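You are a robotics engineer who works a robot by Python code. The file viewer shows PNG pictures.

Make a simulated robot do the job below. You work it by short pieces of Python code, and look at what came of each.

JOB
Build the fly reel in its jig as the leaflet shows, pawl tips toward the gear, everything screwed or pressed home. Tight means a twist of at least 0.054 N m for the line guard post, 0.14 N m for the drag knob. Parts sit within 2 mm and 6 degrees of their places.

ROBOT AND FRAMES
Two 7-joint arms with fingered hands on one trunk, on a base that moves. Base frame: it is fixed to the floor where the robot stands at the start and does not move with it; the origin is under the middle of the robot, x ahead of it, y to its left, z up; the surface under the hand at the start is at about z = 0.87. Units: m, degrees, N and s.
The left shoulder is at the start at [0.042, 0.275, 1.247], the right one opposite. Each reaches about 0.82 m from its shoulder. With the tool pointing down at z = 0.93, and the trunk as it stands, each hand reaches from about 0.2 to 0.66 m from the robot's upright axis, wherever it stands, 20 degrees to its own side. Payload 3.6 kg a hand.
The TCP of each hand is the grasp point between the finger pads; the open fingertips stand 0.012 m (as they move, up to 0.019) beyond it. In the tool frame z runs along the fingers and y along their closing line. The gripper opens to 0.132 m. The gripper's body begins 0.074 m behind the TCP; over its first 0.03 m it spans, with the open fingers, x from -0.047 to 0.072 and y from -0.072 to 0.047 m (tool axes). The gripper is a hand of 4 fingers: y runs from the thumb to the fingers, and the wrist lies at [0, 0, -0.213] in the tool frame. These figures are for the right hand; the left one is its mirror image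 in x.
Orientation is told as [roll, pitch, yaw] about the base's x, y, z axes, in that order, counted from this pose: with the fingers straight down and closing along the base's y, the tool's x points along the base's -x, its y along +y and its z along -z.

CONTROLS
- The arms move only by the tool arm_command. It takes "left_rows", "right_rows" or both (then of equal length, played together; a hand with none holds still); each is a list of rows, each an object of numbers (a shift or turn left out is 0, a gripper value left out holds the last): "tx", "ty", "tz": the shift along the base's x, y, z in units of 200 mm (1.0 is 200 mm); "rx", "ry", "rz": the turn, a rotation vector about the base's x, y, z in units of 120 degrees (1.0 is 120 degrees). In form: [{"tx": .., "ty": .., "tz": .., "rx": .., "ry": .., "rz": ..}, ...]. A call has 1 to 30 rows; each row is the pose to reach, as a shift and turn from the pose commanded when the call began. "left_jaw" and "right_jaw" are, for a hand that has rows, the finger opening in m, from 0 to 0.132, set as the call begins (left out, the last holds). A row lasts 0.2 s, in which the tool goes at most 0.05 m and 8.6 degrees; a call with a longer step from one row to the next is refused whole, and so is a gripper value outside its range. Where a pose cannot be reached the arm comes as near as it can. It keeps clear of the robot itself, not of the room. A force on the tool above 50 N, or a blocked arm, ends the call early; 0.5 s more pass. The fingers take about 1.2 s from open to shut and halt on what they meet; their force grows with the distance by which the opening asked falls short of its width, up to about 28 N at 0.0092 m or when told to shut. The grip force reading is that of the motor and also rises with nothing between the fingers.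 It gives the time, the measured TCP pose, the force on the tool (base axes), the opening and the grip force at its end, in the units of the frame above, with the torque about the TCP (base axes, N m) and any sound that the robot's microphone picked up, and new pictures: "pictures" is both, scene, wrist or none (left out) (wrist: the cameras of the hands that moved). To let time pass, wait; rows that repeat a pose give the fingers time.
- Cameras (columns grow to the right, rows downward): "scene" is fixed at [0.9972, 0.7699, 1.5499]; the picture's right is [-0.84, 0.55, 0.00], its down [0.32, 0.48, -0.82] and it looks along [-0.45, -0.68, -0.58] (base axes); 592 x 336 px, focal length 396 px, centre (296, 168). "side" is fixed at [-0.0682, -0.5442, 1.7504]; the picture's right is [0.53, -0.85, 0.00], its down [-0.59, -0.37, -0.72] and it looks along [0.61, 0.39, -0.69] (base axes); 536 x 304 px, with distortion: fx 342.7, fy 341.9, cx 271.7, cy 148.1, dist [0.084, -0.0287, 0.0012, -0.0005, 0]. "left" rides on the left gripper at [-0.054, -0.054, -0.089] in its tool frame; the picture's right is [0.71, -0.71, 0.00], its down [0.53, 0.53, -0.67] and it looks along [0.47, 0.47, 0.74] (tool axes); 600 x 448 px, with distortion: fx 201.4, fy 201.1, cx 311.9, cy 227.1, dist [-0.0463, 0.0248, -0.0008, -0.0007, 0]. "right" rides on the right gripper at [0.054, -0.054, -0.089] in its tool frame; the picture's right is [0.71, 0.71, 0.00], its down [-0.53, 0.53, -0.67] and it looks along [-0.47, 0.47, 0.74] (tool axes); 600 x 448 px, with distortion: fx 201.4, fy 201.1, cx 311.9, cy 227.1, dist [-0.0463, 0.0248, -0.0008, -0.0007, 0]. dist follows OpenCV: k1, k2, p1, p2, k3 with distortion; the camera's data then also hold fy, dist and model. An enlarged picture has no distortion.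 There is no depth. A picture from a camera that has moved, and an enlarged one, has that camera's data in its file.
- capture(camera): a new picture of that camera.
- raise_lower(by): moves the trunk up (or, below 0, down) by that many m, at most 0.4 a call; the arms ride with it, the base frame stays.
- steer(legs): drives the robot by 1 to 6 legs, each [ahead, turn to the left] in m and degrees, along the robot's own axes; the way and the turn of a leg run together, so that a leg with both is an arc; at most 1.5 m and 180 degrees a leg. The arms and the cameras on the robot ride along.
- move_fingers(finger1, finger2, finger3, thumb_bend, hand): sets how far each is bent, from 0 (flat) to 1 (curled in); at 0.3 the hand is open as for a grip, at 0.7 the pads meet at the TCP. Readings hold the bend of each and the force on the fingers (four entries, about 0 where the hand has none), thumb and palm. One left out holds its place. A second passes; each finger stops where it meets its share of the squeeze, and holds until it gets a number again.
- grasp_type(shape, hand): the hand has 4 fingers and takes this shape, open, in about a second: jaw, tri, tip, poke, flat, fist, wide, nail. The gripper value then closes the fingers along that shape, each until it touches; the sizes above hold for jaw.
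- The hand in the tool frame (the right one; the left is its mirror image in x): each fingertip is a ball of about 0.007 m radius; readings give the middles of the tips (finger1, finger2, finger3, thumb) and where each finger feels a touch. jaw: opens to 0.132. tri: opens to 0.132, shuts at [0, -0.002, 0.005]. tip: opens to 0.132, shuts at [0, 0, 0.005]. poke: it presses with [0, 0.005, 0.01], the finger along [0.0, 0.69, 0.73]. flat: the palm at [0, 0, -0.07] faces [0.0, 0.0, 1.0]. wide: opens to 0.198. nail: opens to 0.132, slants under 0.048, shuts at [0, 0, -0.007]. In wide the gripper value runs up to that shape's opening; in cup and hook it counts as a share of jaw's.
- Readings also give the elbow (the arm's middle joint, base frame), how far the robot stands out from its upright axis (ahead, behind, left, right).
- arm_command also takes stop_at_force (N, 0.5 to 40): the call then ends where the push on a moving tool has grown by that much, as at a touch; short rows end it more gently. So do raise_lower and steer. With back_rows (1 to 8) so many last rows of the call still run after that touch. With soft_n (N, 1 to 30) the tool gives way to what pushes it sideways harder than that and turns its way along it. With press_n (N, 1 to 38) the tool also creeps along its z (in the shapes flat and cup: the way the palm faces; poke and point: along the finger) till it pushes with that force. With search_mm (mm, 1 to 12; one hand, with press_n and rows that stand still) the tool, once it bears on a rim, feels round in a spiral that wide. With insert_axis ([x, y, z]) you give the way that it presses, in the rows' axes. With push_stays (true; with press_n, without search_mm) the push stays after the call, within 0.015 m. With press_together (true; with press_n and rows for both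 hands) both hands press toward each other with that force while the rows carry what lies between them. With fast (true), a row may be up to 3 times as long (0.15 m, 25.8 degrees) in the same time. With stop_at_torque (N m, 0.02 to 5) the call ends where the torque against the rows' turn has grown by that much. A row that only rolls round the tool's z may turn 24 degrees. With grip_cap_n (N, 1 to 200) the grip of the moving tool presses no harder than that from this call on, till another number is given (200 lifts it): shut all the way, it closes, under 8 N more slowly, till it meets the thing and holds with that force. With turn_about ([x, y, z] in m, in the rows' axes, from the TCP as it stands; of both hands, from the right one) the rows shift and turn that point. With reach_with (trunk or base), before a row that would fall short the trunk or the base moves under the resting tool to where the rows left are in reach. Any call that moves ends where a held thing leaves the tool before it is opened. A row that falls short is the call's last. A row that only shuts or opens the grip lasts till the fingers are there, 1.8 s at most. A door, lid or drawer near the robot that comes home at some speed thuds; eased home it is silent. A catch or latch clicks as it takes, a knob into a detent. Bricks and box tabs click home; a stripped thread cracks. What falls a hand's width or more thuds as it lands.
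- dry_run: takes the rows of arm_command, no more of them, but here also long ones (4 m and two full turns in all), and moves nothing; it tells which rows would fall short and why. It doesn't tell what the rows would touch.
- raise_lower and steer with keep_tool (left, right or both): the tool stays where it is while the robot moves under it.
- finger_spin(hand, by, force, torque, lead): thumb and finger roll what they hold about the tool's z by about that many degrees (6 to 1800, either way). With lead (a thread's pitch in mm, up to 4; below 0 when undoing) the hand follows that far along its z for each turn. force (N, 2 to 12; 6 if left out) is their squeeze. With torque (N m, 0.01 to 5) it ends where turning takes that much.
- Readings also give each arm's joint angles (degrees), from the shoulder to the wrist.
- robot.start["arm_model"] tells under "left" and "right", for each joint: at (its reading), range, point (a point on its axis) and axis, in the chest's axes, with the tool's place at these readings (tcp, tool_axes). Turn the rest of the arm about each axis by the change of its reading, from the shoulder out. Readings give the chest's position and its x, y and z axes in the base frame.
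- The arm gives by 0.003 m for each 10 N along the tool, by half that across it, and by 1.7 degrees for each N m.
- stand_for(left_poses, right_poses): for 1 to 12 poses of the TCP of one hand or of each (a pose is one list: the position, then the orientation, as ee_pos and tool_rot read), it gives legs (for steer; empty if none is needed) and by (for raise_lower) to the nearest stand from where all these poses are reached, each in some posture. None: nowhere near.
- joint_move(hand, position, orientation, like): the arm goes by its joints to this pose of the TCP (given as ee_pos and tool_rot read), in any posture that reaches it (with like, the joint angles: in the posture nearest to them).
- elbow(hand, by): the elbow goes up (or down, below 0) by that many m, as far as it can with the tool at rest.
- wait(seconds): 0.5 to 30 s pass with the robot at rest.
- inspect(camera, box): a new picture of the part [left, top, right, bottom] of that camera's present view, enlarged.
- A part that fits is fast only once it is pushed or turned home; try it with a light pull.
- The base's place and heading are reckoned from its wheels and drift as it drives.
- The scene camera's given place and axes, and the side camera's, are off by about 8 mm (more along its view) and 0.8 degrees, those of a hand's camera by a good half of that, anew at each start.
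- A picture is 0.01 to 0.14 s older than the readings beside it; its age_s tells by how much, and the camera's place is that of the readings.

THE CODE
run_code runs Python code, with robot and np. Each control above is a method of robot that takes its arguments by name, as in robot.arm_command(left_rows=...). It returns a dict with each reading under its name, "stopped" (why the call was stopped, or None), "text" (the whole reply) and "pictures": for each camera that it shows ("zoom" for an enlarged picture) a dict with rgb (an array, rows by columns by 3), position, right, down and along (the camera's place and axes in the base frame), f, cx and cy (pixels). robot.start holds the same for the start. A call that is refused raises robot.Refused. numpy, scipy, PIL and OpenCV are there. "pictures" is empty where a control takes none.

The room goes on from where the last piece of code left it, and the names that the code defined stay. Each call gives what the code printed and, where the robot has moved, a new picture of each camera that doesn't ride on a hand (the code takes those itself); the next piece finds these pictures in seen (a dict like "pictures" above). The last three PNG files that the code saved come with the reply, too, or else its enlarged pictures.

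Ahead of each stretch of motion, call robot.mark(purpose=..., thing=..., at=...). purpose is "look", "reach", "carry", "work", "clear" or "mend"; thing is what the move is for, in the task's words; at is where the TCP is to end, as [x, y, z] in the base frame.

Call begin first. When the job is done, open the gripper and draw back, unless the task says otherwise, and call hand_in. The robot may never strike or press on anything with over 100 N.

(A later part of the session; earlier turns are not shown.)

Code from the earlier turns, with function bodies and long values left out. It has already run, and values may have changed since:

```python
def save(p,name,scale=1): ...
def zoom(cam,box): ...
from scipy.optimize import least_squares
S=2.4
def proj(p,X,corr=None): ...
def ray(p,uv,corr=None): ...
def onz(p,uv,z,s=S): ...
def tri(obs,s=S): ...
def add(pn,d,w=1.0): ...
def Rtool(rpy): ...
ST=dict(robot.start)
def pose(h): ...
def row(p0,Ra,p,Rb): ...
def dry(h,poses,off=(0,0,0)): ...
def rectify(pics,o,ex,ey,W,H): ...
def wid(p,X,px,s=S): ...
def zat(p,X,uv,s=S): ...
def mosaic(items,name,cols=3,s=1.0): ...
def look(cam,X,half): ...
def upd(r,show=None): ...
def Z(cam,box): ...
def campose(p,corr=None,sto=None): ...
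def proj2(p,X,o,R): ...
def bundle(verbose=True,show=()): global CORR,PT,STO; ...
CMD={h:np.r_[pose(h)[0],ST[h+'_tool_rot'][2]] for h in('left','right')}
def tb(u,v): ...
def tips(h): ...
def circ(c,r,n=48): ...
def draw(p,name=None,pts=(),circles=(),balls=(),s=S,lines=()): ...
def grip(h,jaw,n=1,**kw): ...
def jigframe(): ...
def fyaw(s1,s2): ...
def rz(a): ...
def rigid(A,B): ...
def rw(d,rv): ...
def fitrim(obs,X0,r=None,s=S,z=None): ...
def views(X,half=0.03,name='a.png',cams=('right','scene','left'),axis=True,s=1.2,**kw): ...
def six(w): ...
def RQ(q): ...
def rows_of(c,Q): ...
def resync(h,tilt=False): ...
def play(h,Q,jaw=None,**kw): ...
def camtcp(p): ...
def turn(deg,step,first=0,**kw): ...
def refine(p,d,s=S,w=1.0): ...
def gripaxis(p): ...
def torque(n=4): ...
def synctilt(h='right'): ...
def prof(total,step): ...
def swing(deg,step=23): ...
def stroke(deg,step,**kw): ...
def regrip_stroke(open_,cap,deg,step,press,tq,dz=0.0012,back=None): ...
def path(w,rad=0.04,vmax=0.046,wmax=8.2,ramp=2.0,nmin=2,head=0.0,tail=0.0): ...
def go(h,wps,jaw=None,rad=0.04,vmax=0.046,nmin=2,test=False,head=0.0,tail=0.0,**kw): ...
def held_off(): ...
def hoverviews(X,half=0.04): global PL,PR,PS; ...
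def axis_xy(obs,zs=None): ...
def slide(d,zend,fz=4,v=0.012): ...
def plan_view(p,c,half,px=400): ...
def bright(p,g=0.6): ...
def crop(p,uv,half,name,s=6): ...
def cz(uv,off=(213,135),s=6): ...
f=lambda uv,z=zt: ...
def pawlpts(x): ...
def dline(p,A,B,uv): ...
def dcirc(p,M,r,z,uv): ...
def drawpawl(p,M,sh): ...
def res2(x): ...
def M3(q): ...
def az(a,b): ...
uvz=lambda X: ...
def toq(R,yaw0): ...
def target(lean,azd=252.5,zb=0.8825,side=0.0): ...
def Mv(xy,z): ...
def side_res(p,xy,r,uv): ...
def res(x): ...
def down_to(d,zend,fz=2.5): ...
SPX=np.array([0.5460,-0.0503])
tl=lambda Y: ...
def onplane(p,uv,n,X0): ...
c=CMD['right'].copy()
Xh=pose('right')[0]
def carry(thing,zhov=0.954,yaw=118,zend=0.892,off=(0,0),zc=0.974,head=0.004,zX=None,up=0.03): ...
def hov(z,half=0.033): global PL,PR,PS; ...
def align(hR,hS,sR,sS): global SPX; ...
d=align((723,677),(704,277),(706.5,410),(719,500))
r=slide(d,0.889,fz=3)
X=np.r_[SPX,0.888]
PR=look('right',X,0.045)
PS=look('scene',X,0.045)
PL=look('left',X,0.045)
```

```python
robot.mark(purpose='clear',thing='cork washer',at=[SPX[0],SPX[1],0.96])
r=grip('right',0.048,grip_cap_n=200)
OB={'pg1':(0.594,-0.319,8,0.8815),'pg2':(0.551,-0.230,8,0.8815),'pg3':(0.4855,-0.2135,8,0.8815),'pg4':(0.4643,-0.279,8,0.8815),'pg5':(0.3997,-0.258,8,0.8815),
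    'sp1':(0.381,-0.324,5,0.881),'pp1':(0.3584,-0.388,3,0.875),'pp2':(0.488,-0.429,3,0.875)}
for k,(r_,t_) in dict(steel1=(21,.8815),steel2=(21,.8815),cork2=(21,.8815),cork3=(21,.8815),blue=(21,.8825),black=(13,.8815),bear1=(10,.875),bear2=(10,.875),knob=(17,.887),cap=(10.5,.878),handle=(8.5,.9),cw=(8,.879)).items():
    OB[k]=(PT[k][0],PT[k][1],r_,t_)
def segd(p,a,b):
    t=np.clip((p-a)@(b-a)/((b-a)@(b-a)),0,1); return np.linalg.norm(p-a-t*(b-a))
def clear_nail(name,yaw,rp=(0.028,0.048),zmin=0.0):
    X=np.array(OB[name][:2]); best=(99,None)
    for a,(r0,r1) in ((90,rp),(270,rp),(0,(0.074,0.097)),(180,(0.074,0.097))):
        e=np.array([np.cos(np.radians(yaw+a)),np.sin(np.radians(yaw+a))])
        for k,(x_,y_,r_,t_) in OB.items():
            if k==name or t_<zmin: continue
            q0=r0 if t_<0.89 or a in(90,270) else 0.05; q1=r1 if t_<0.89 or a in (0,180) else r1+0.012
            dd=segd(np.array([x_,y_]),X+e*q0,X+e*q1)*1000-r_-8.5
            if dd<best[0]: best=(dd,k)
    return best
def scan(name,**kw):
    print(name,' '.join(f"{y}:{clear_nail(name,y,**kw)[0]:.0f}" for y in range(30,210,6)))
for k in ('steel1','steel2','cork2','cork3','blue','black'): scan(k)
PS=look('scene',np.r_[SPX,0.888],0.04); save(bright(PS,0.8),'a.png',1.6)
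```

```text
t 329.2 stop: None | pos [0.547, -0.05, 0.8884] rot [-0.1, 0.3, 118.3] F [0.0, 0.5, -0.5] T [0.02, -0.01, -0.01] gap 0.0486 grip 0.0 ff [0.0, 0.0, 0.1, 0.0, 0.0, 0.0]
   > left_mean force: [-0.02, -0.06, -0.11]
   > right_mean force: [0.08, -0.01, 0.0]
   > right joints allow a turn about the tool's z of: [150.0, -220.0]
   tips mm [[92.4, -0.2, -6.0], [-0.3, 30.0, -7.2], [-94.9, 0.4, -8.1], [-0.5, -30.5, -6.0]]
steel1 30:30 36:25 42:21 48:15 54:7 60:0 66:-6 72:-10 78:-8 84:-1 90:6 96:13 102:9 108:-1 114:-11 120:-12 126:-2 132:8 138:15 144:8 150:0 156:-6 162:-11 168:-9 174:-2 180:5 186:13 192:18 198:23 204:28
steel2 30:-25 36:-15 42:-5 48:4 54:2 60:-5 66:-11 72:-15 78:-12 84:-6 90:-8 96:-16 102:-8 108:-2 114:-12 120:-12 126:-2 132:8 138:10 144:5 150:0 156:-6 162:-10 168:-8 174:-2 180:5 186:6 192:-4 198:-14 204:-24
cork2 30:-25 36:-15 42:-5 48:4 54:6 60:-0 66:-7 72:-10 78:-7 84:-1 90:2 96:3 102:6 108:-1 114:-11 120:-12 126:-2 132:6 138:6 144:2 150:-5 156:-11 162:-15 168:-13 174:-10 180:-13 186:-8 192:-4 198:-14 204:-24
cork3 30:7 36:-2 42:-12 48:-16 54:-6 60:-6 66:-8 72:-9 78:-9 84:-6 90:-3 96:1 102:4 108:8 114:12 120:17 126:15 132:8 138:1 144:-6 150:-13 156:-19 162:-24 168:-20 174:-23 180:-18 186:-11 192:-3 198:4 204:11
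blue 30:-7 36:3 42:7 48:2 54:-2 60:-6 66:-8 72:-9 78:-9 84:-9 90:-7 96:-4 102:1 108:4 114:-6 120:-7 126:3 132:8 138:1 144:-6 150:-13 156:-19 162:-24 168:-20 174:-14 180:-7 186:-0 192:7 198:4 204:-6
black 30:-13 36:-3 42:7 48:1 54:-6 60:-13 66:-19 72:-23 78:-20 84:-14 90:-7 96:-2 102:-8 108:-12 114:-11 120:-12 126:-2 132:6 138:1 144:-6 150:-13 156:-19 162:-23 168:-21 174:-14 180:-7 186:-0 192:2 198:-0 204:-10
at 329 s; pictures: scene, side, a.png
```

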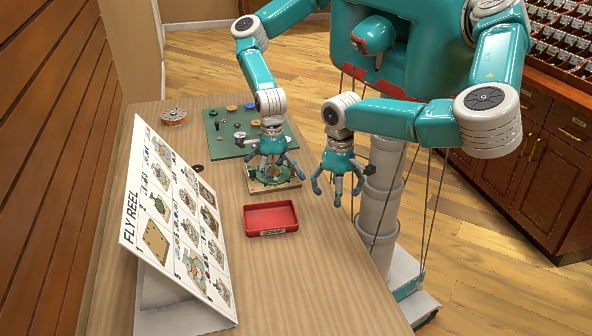

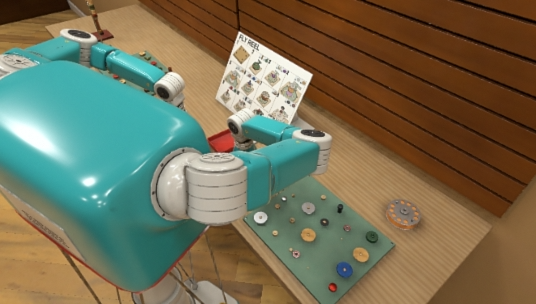

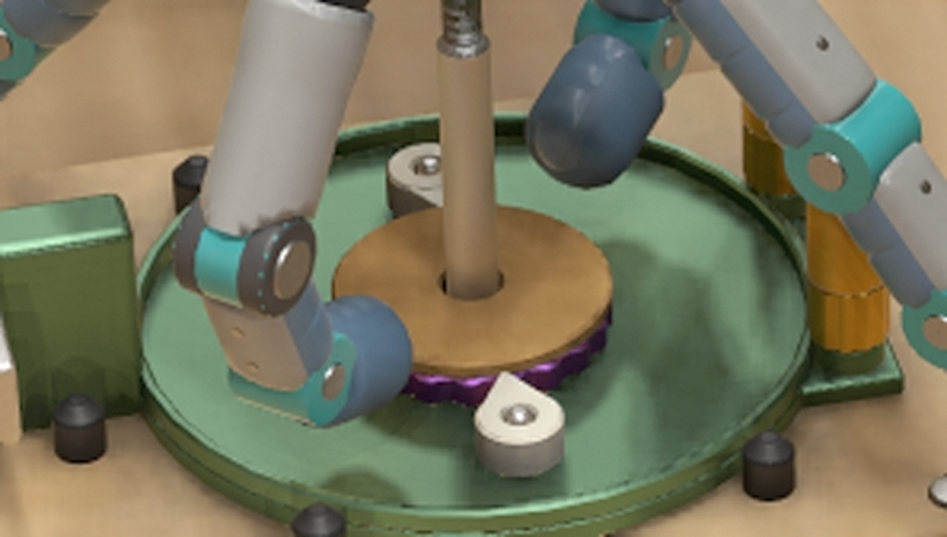

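```python
def approach(name,thing,yaw,zhov,zc=0.962,jaw=None,half=0.036,zX=None,zend=None,**kw):
    global PR,PS,X
    X=PT[name].copy(); robot.mark(purpose='reach',thing=thing,at=[X[0],X[1],zend or 0.877])
    c=CMD['right'].copy(); u=X[:2]-c[:2]; u/=np.linalg.norm(u)
    r=go('right',[[c[0],c[1],zc-0.006,c[3]],[*(c[:2]+u*0.035),zc,c[3]+(yaw-c[3])*0.1],[*(X[:2]-u*0.012),max(zhov+0.04,0.94),yaw],[X[0],X[1],zhov+0.018,yaw],[X[0],X[1],zhov,yaw]],rad=0.02,head=0.008,tail=0.003,jaw=jaw,**kw)
    print(r['right_fingertips'])
    PR=look('right',X,half); PS=look('scene',X,half*0.8)
    save(bright(PR,0.8),'a.png',S); save(bright(PS,0.8),'b.png',S); return r
r=approach('steel1','steel washer',137,0.886)
```

```text
t 332.0 stop: None | pos [0.4214, -0.1927, 0.8851] rot [0.0, 0.3, 137.3] F [-0.1, 1.0, -0.1] T [0.0, 0.0, 0.02] gap 0.0485 grip 0.1 ff [0.0, 0.0, 0.0, 0.0, 0.0, 0.0]
   > right joints allow a turn about the tool's z of: [180.0, -270.0]
   meas-cmd mm [ 1.6  0.6 -0.9] q [54.1, 48.8, -91.8, 122.8, -127.7, 72.5, 44.7]
[[0.0924, -0.0002, -0.006], [-0.0003, 0.03, -0.0072], [-0.096, -0.0002, -0.0089], [-0.0005, -0.0305, -0.006]]
at 332 s; pictures: scene, side, a.png, b.png
```

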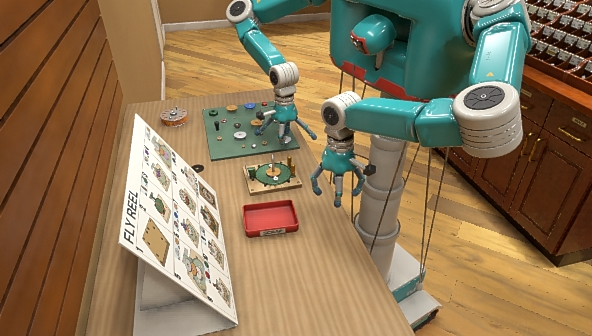

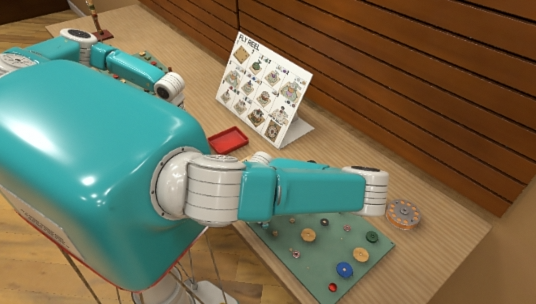

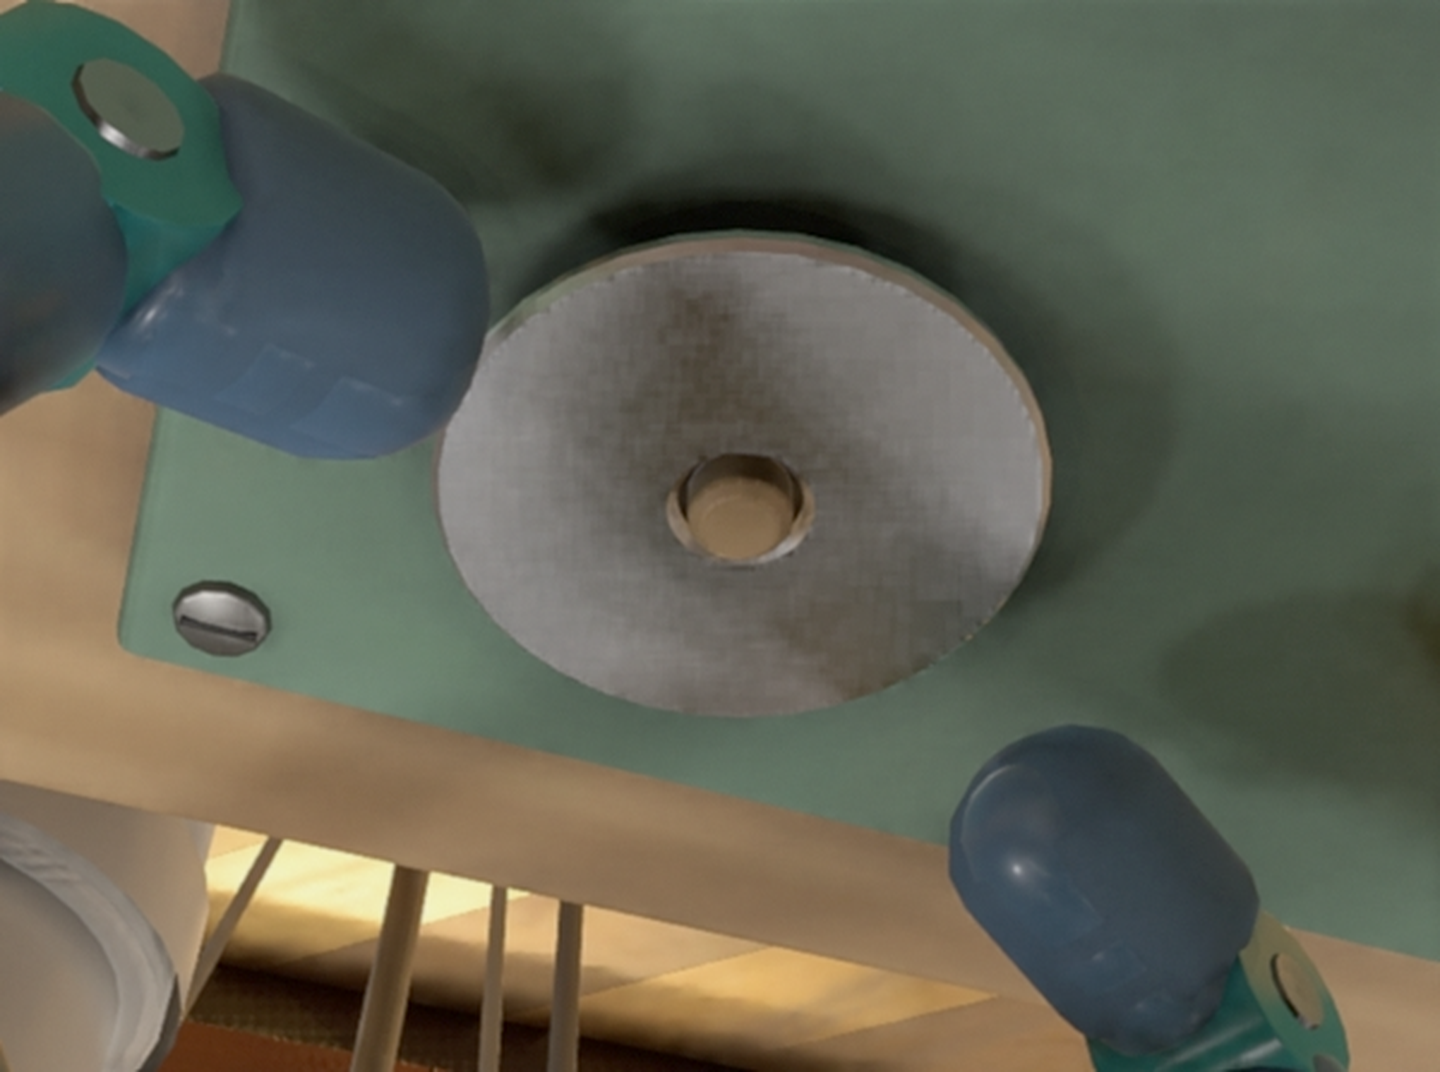

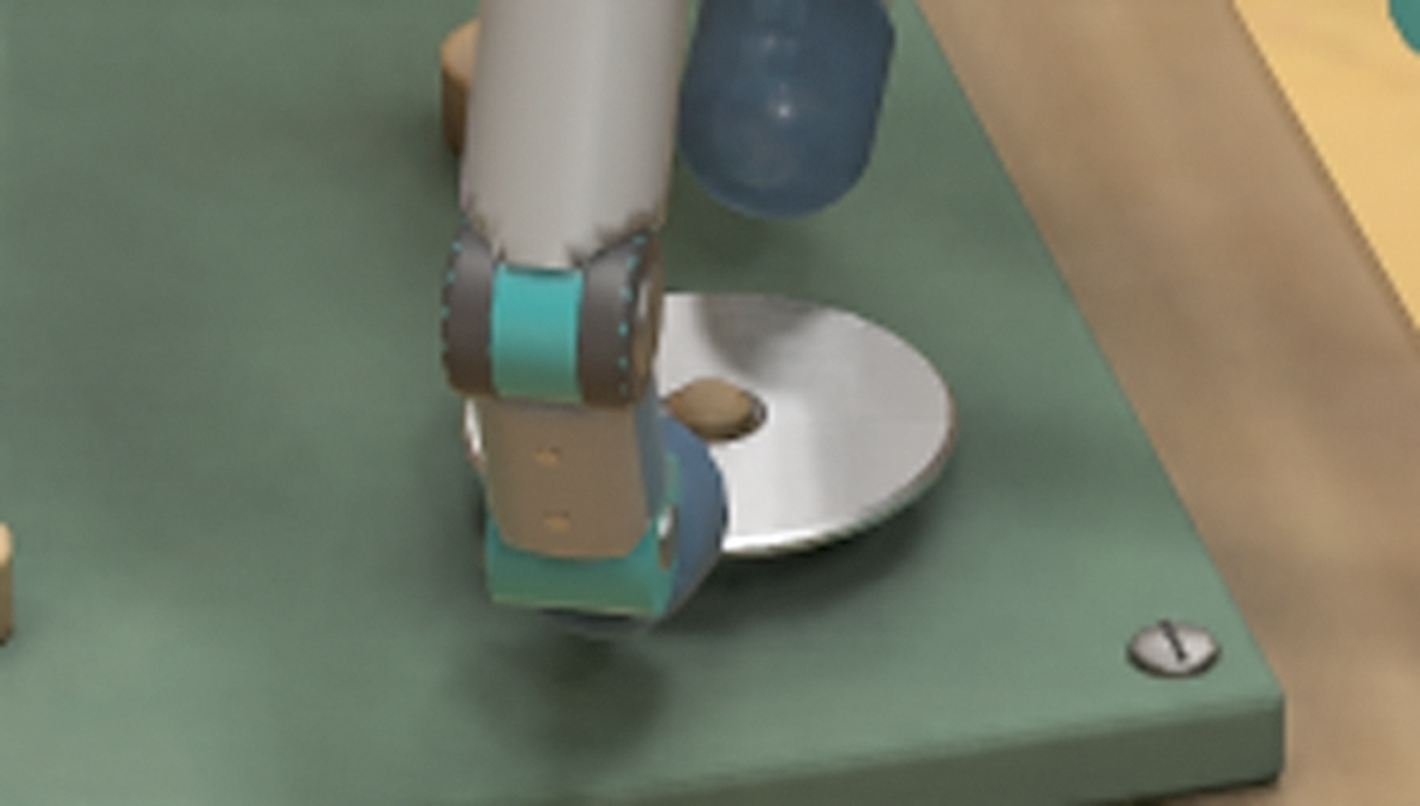

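```python
def disc_tool(p,uL,uR,uc,r):
    "centre of a level disc of radius r from its side silhouettes (at row of each) and the pixel of its top centre"
    o,dc=ray(p,np.array(uc)/S)
    def f(t):
        Cc=o+dc*t[0]; q=proj(p,circ(Cc-[0,0,0.0006],r,720) if False else Cc-[0,0,0.0006]+r*np.c_[np.cos(TT),np.sin(TT),0*TT])*S
        return [(q[:,0].max()-q[:,0].min())-(uR-uL)]
    t=least_squares(f,[0.12],x_scale=1e-3).x[0]; return o+dc*t
TT=np.linspace(0,2*np.pi,1440)
h=tri([(PR,(741,508)),(PS,(712,414))]); h2=disc_tool(PR,434,1051,(741,508),0.02095); tc=gripaxis(PR)
print(h,h2,tc,PT['steel1'])
d=(h[:2]+h2[:2])/2-tc[:2]; print(d)
def lower(d,zgoal,fz=3,bias=None):
    c=CMD['right'].copy(); c[:2]+=d+(pose('right')[0][:2]-c[:2])*0.3
    ez=ST['right_ee_pos'][2]-c[2] if bias is None else bias
    ze=zgoal-ez*0.6; n=max(3,int(np.ceil((c[2]-ze)/0.003))+1); k=np.linspace(0,1,n+1)[1:]; k=1-(1-k)**1.7
    return play('right',np.array([np.r_[c[:2],c[2]+(ze-c[2])*a,c[3:]] for a in k]),stop_at_force=fz)
r=lower(d,0.8772)
PR=look('right',X,0.036); save(bright(PR,0.8),'a.png',S); print(gripaxis(PR))
```

```text
[ 0.4192 -0.1948  0.8784] [ 0.4209 -0.1947  0.8794] [ 0.4216 -0.1957  0.8846] [ 0.4198 -0.1933  0.881 ]
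[-0.0015  0.0009]
t 333.1 stop: None | pos [0.4192, -0.1935, 0.8754] rot [0.0, 0.2, 137.3] F [-0.9, 0.0, 0.6] T [-0.02, -0.01, 0.0] gap 0.0485 grip 0.0 ff [0.0, 0.0, 0.0, 0.0, 0.0, 0.1]
   > right joints allow a turn about the tool's z of: [180.0, -270.0]
   meas-cmd mm [ 0.5 -1.3 -2.3] q [53.3, 48.0, -92.2, 121.6, -128.7, 72.0, 44.6]
[ 0.4198 -0.1921  0.8756]
at 333 s; pictures: scene, side, a.png
```

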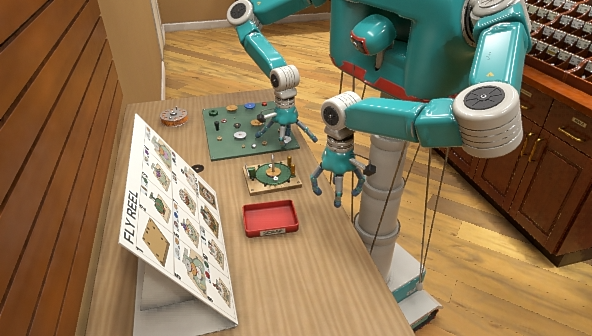

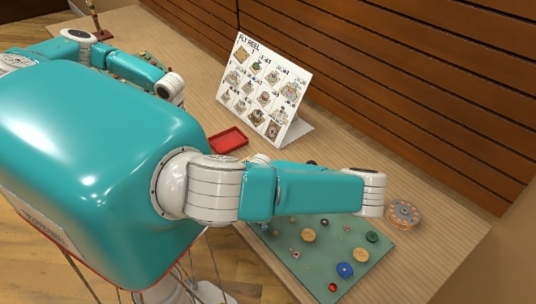

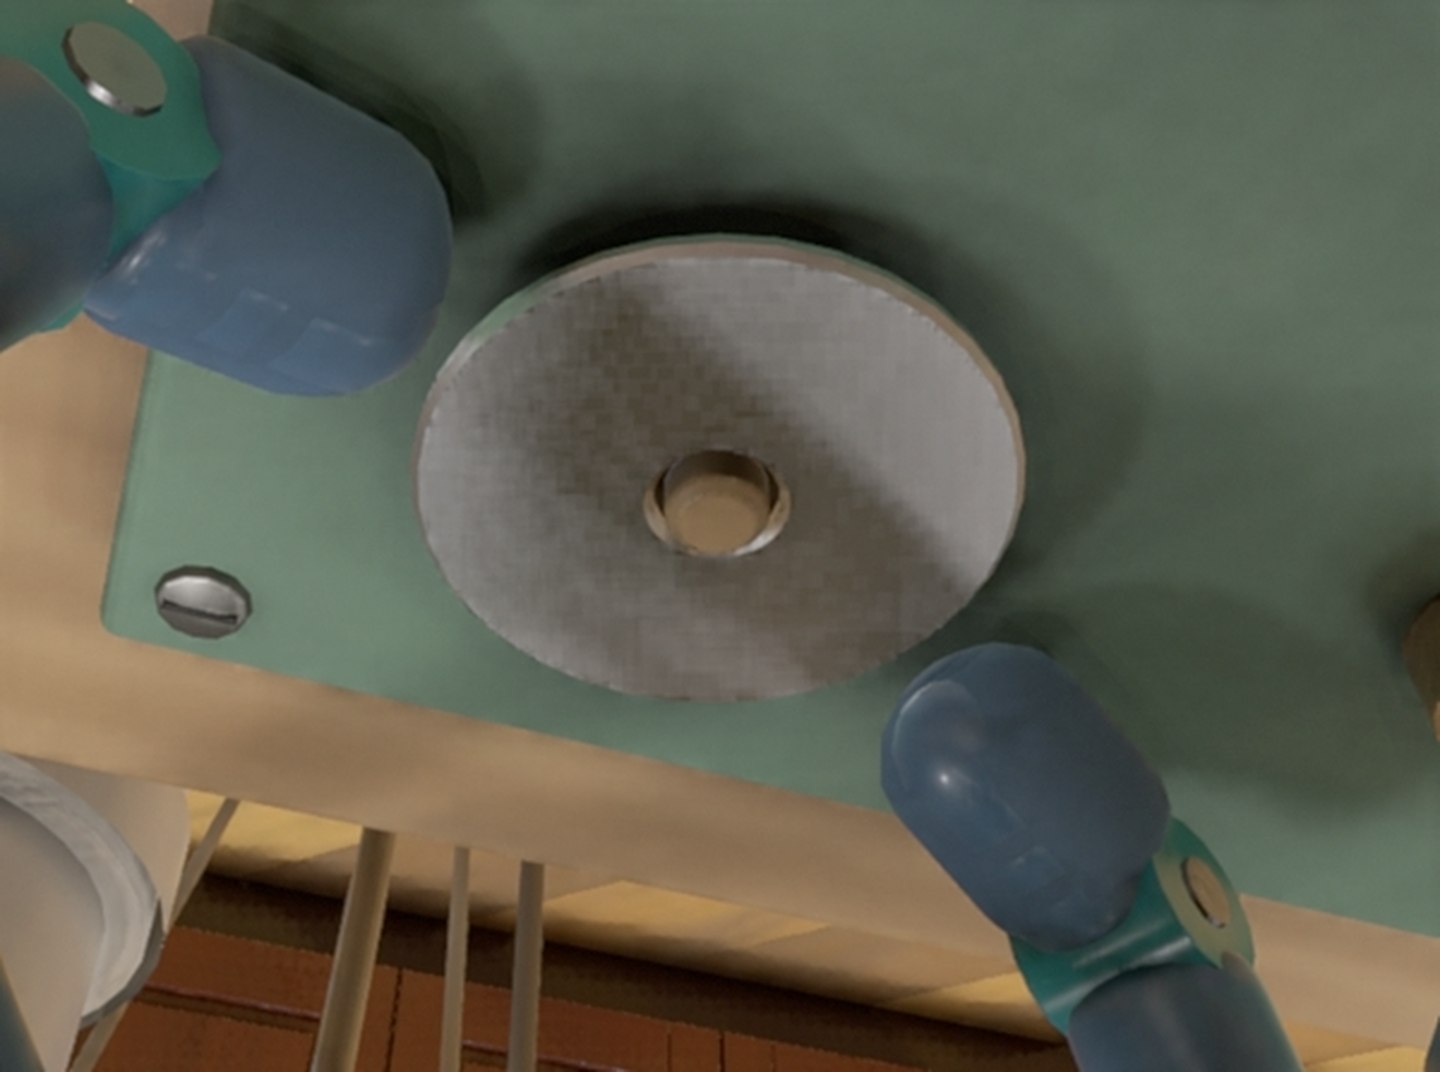

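```python
h2=disc_tool(PR,414,1026,(717,503),0.02095); tc=gripaxis(PR); Ra=pose('right')[1]
print(h2,tc,'top centre in tool mm',((h2-tc)@Ra*1000).round(2))
# the same measure for the cork as it hung in the nails (for reference): top was ~2.4 mm above TCP
```

```text
[ 0.4207 -0.1932  0.8788] [ 0.4198 -0.1921  0.8756] top centre in tool mm [ 1.4   0.2  -3.16]
at 333 s; pictures: none, as the robot has not moved
```

```python
c=CMD['right'].copy(); c[:3]+=[0.0008,-0.0009,0.0013]
r=play('right',np.array([c,c]))
r=grip('right',0.0,grip_cap_n=4)
PR0=look('right',X,0.036)
robot.mark(purpose='carry',thing='steel washer',at=[SPX[0],SPX[1],0.889])
c=CMD['right'].copy()
r=play('right',np.array([c+[0,0,dz,0,0,0] for dz in (0.003,0.009,0.017,0.023)]))
print(r['right_fingertips'])
Xh=pose('right')[0]
PR=look('right',Xh,0.036); PS=look('scene',Xh,0.03)
mosaic([draw(bright(p,0.8),s=1.4) for p in (PR0,PR,PS)],'b.png',2)
```

```text
t 333.6 stop: None | pos [0.4197, -0.1933, 0.8771] rot [0.0, 0.2, 137.3] F [-0.6, -0.2, 0.9] T [0.0, 0.01, 0.0] gap 0.0485 grip 0.1 ff [0.0, 0.0, 0.1, 0.0, 0.0, 0.0]
   > right joints allow a turn about the tool's z of: [180.0, -270.0]
   meas-cmd mm [ 0.2 -0.2 -1.9] q [53.4, 48.3, -92.1, 121.8, -128.6, 72.0, 44.5]
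t 334.9 stop: None | pos [0.4196, -0.1932, 0.8775] rot [0.0, 0.3, 137.3] F [0.1, 0.3, 1.6] T [0.01, 0.02, -0.02] gap 0.0357 grip 3.8 ff [0.0, 4.0, 0.0, 0.1, 5.7, 0.0]
   > left_mean force: [-0.08, 0.14, -0.02]
   > right_mean force: [0.29, 0.04, 0.61]
   > right_touch: [-, [-0.0031, 0.0202, -0.0012], -, [0.001, -0.0207, -0.0018]]
   > right joints allow a turn about the tool's z of: [180.0, -270.0]
   tips mm [[89.8, 0.2, -3.7], [0.8, 25.2, -7.3], [-90.8, -0.2, -5.5], [0.0, -25.4, -5.4]]
t 336.2 stop: None | pos [0.4204, -0.1944, 0.9008] rot [0.0, 0.2, 137.3] F [0.2, 0.2, -0.3] T [0.04, -0.03, 0.0] gap 0.0359 grip 3.9 ff [0.0, 3.5, 0.0, 0.0, 5.6, 0.0]
   > right_touch: [-, [-0.0029, 0.0216, -0.0011], -, [0.0005, -0.0206, -0.0024]]
   > right joints allow a turn about the tool's z of: [170.0, -270.0]
   meas-cmd mm [ 0.9 -1.3 -1.2] q [55.2, 49.9, -90.5, 125.2, -126.1, 74.1, 45.2]
[[0.0887, 0.0003, -0.0032], [0.0008, 0.0252, -0.0073], [-0.0829, 0.0002, 0.0], [0.0, -0.0254, -0.0054]]
at 336 s; pictures: scene, side, b.png
```

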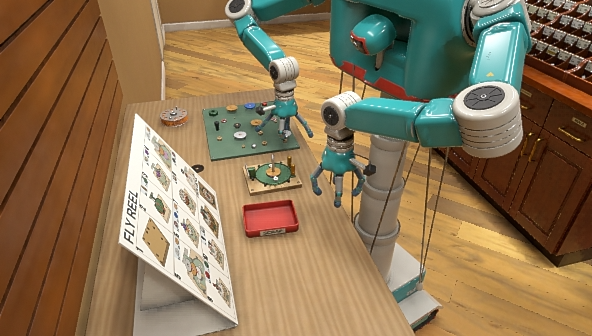

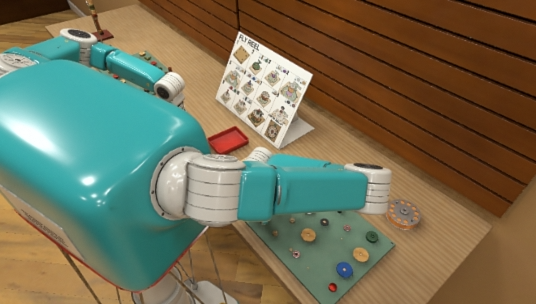

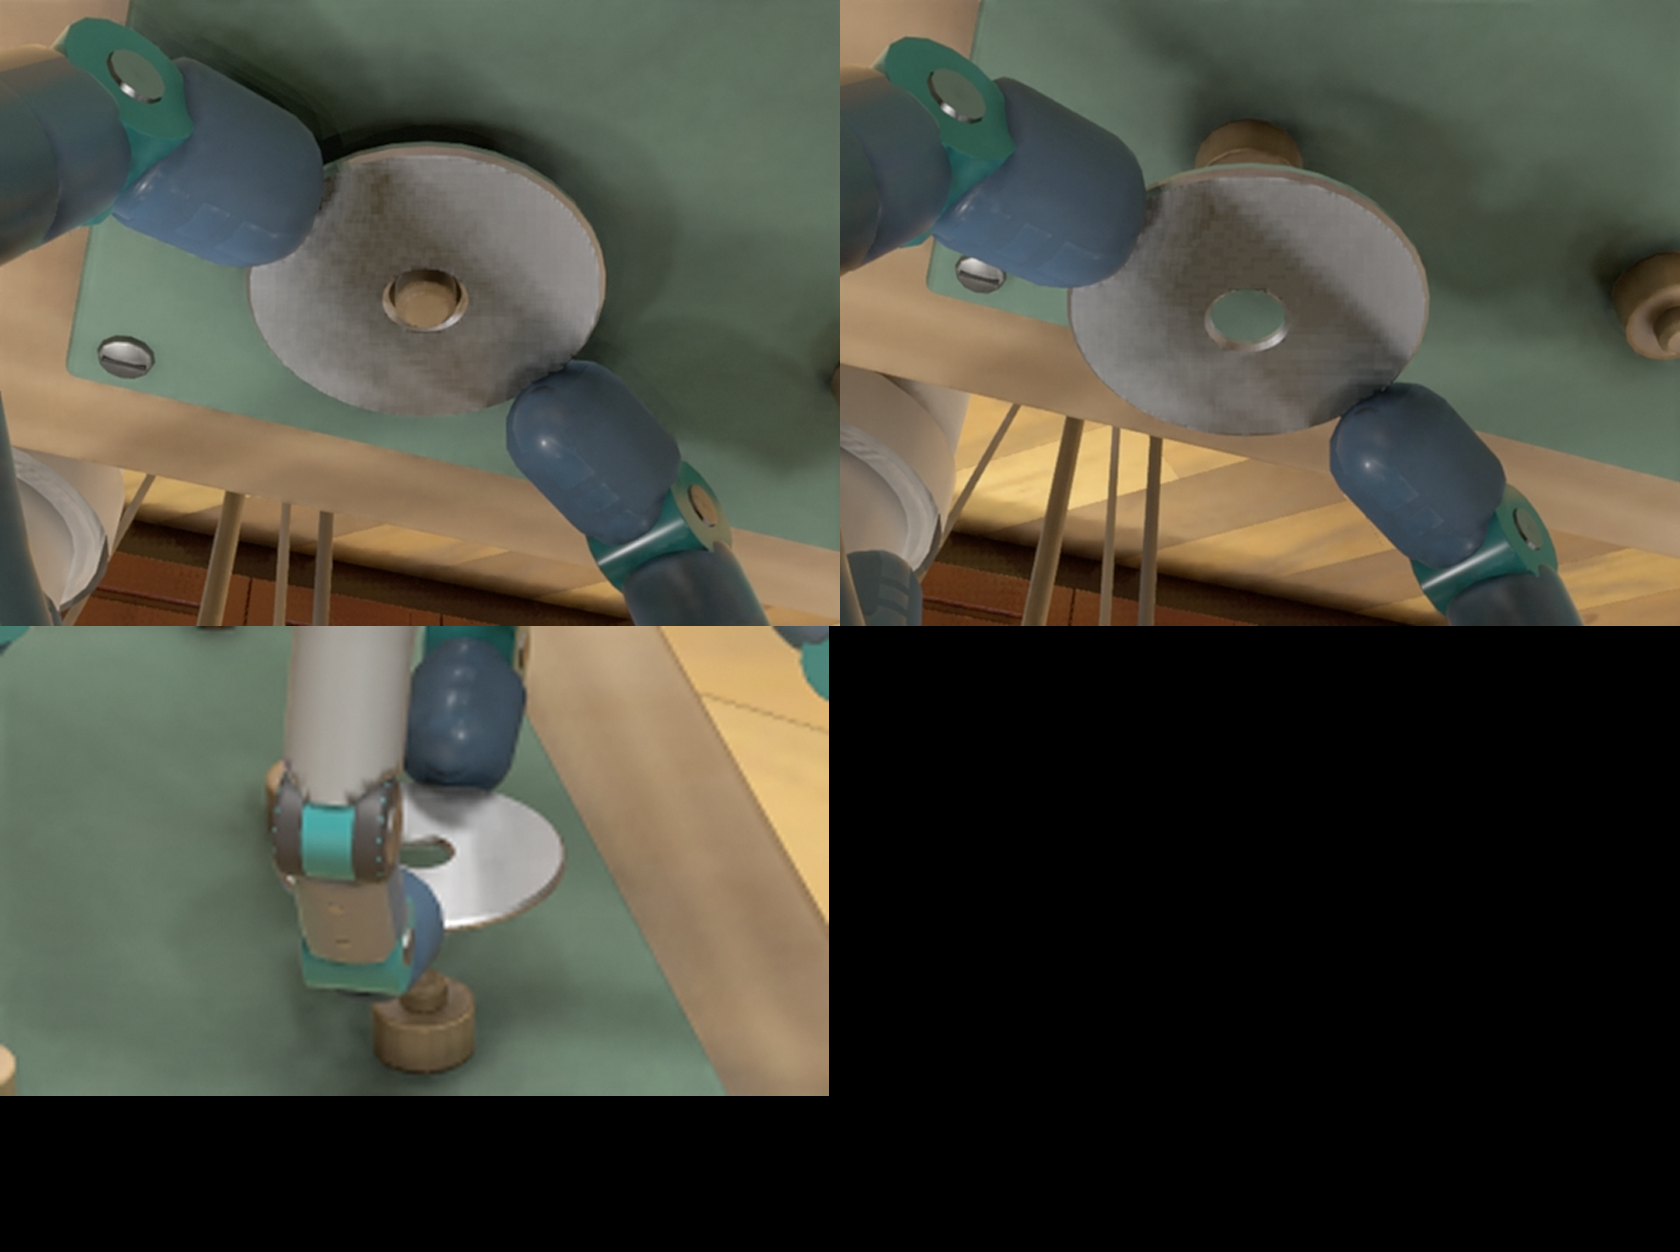

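```python
r=carry('steel washer',zhov=0.949,zend=0.888,zc=0.968,head=0.012,up=0.025)
```

```text
t 338.6 stop: None | pos [0.5459, -0.0506, 0.9473] rot [0.0, 0.1, 118.3] F [0.5, 0.6, -0.7] T [0.03, 0.01, 0.0] gap 0.0359 grip 3.8 ff [0.0, 3.2, 0.0, 0.1, 6.6, 0.0]
   > right_touch: [-, [-0.0044, 0.0209, -0.0009], -, [0.0013, -0.0208, -0.0008]]
   > right joints allow a turn about the tool's z of: [150.0, -220.0]
   meas-cmd mm [-0.1 -0.3 -1.7] q [68.3, 24.8, -79.9, 92.1, -109.0, 80.4, 52.8]
[[0.0887, 0.0003, -0.0032], [0.0008, 0.0252, -0.0073], [-0.0829, 0.0002, 0.0], [0.0, -0.0254, -0.0054]]
at 339 s; pictures: scene, side, a.png, b.png, c.png
```

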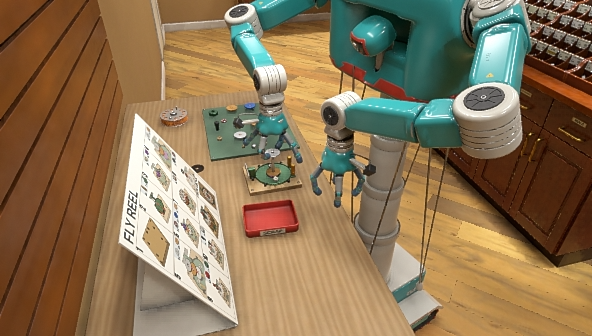

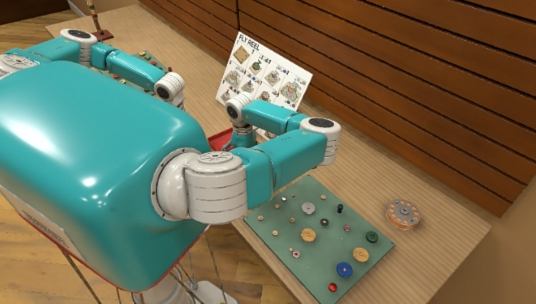

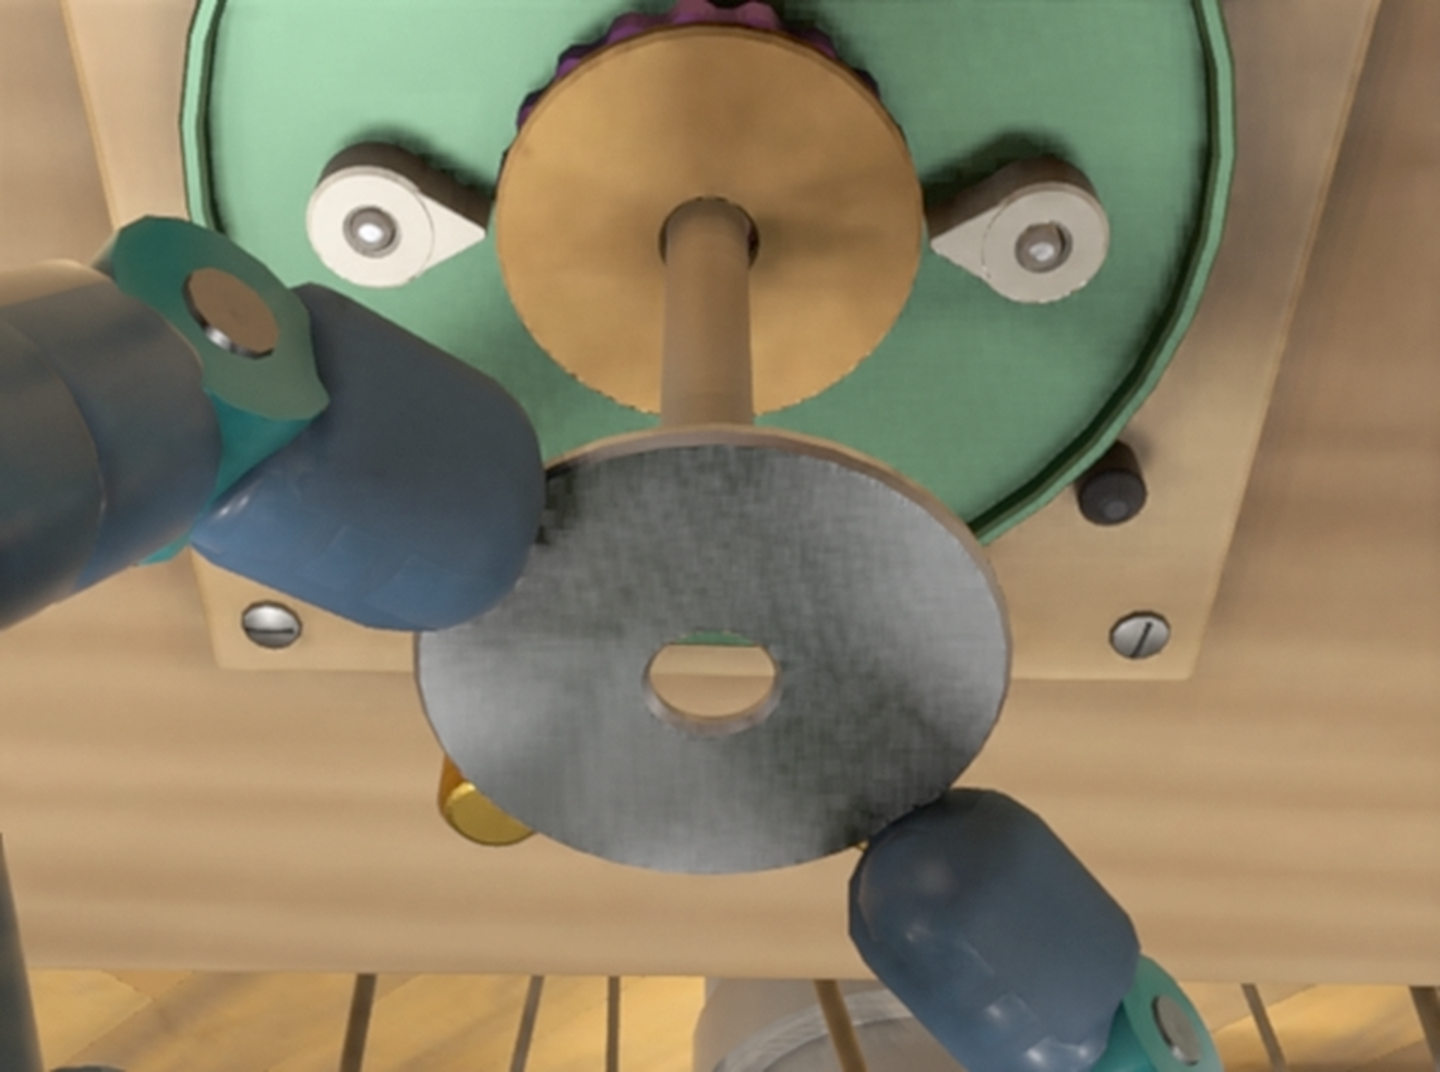

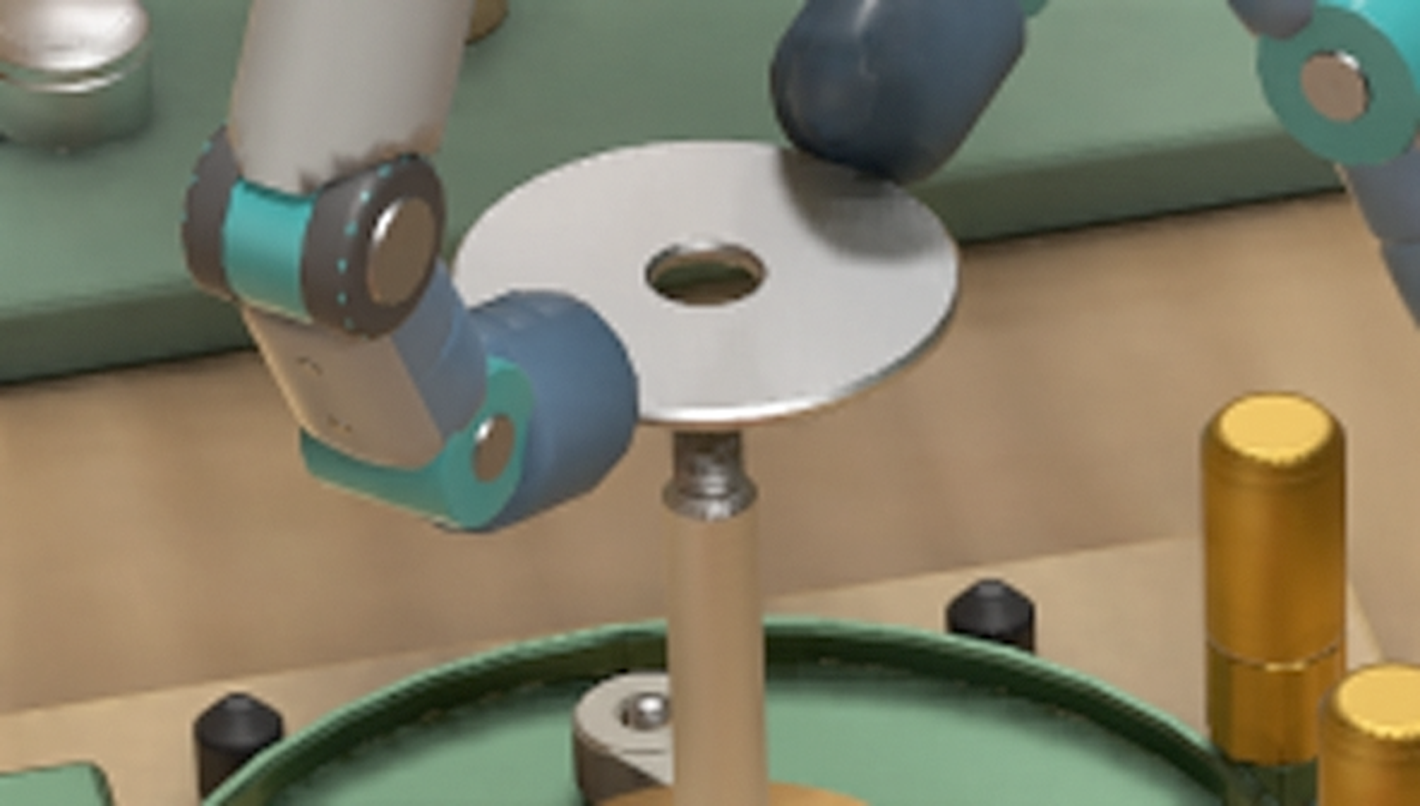

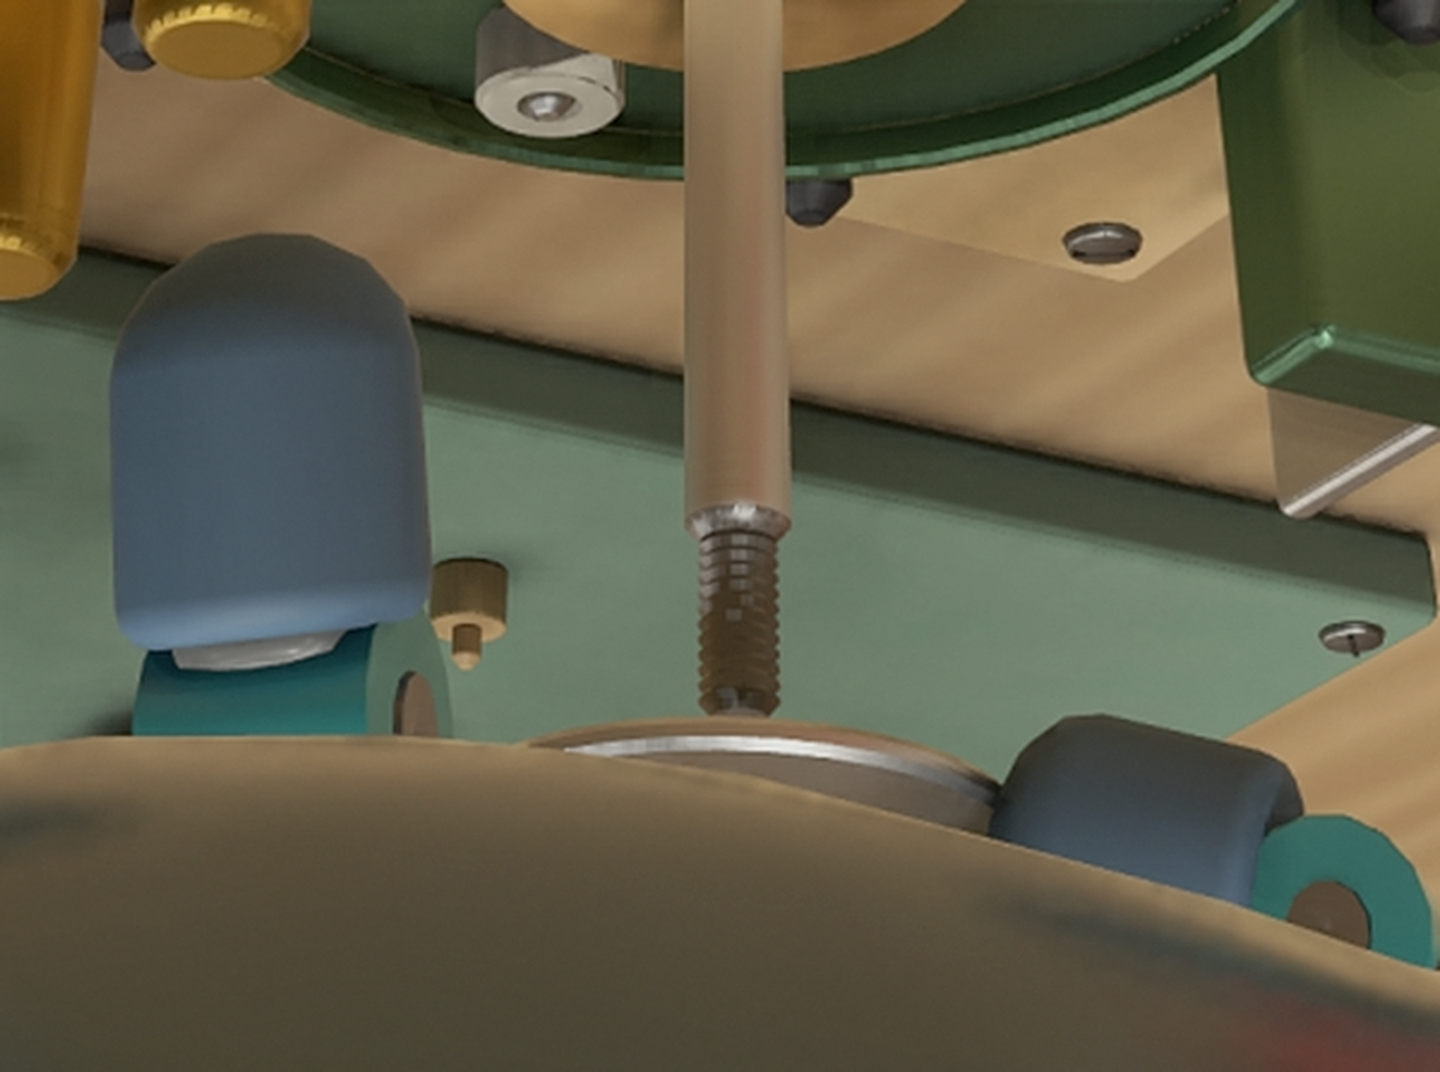

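```python
d=align((712,682),(706,272),(708,420),(710,500))
def set_down(thing,d,zend,opening=0.048,fz=3):
    r=slide(d,zend,fz=fz)
    if ST['right_ee_pos'][2]>zend+0.003: print('STOPPED HIGH'); return False
    robot.mark(purpose='clear',thing=thing,at=[SPX[0],SPX[1],0.956])
    grip('right',opening,grip_cap_n=200); return True
if set_down('steel washer',d,0.889):
    r=approach('cork2','cork washer',134,0.887)
    save(bright(look('left',np.r_[SPX,0.888],0.035),0.8),'c.png',1.6)
```

```text
hole [ 0.5462 -0.0498] z 0.9498 0.9501 spindle [ 0.5467 -0.0497] d mm [0.53 0.14] tcp [ 0.5464 -0.0505  0.9487]
t 341.8 stop: None | pos [0.5466, -0.0509, 0.8896] rot [0.0, 0.1, 118.3] F [1.0, 0.3, 0.5] T [-0.04, 0.01, 0.02] gap 0.0358 grip 3.9 ff [0.0, 2.9, 0.0, 0.0, 7.6, 0.1]
   > right_touch: [-, [-0.0043, 0.0208, -0.0005], -, [0.0012, -0.0213, 0.0001]]
   > right joints allow a turn about the tool's z of: [150.0, -220.0]
   meas-cmd mm [ 0.1 -0.7  0.6] q [63.8, 21.4, -83.4, 84.9, -113.3, 74.9, 49.9]
t 343.1 stop: None | pos [0.5461, -0.0512, 0.8894] rot [0.0, 0.1, 118.3] F [-0.2, 0.1, -0.4] T [0.03, 0.01, -0.03] gap 0.0483 grip 0.2 ff [0.0, 0.0, 0.0, 0.0, 0.0, 0.0]
   > left_mean force: [0.1, 0.3, 0.07]
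   > right_mean force: [0.23, 0.1, 0.09]
   > right joints allow a turn about the tool's z of: [150.0, -220.0]
   tips mm [[93.9, 0.1, -7.0], [-0.1, 29.9, -8.0], [-95.1, -0.3, -8.1], [0.6, -29.7, -6.1]]
t 346.4 stop: None | pos [0.4437, -0.3454, 0.885] rot [0.2, 0.0, 134.3] F [0.4, 0.9, 0.6] T [-0.03, 0.0, 0.0] gap 0.0484 grip 0.0 ff [0.1, 0.0, 0.0, 0.1, 0.0, 0.0]
   > right joints allow a turn about the tool's z of: [160.0, -220.0]
   meas-cmd mm [ 0.  -1.7 -2. ] q [49.2, 73.5, -88.7, 120.8, -120.1, 58.7, 22.3]
[[0.0959, -0.0005, -0.0098], [-0.0001, 0.0299, -0.008], [-0.0959, -0.0002, -0.0087], [0.0006, -0.0297, -0.0061]]
at 346 s; pictures: scene, side, a.png, b.png, c.png
```

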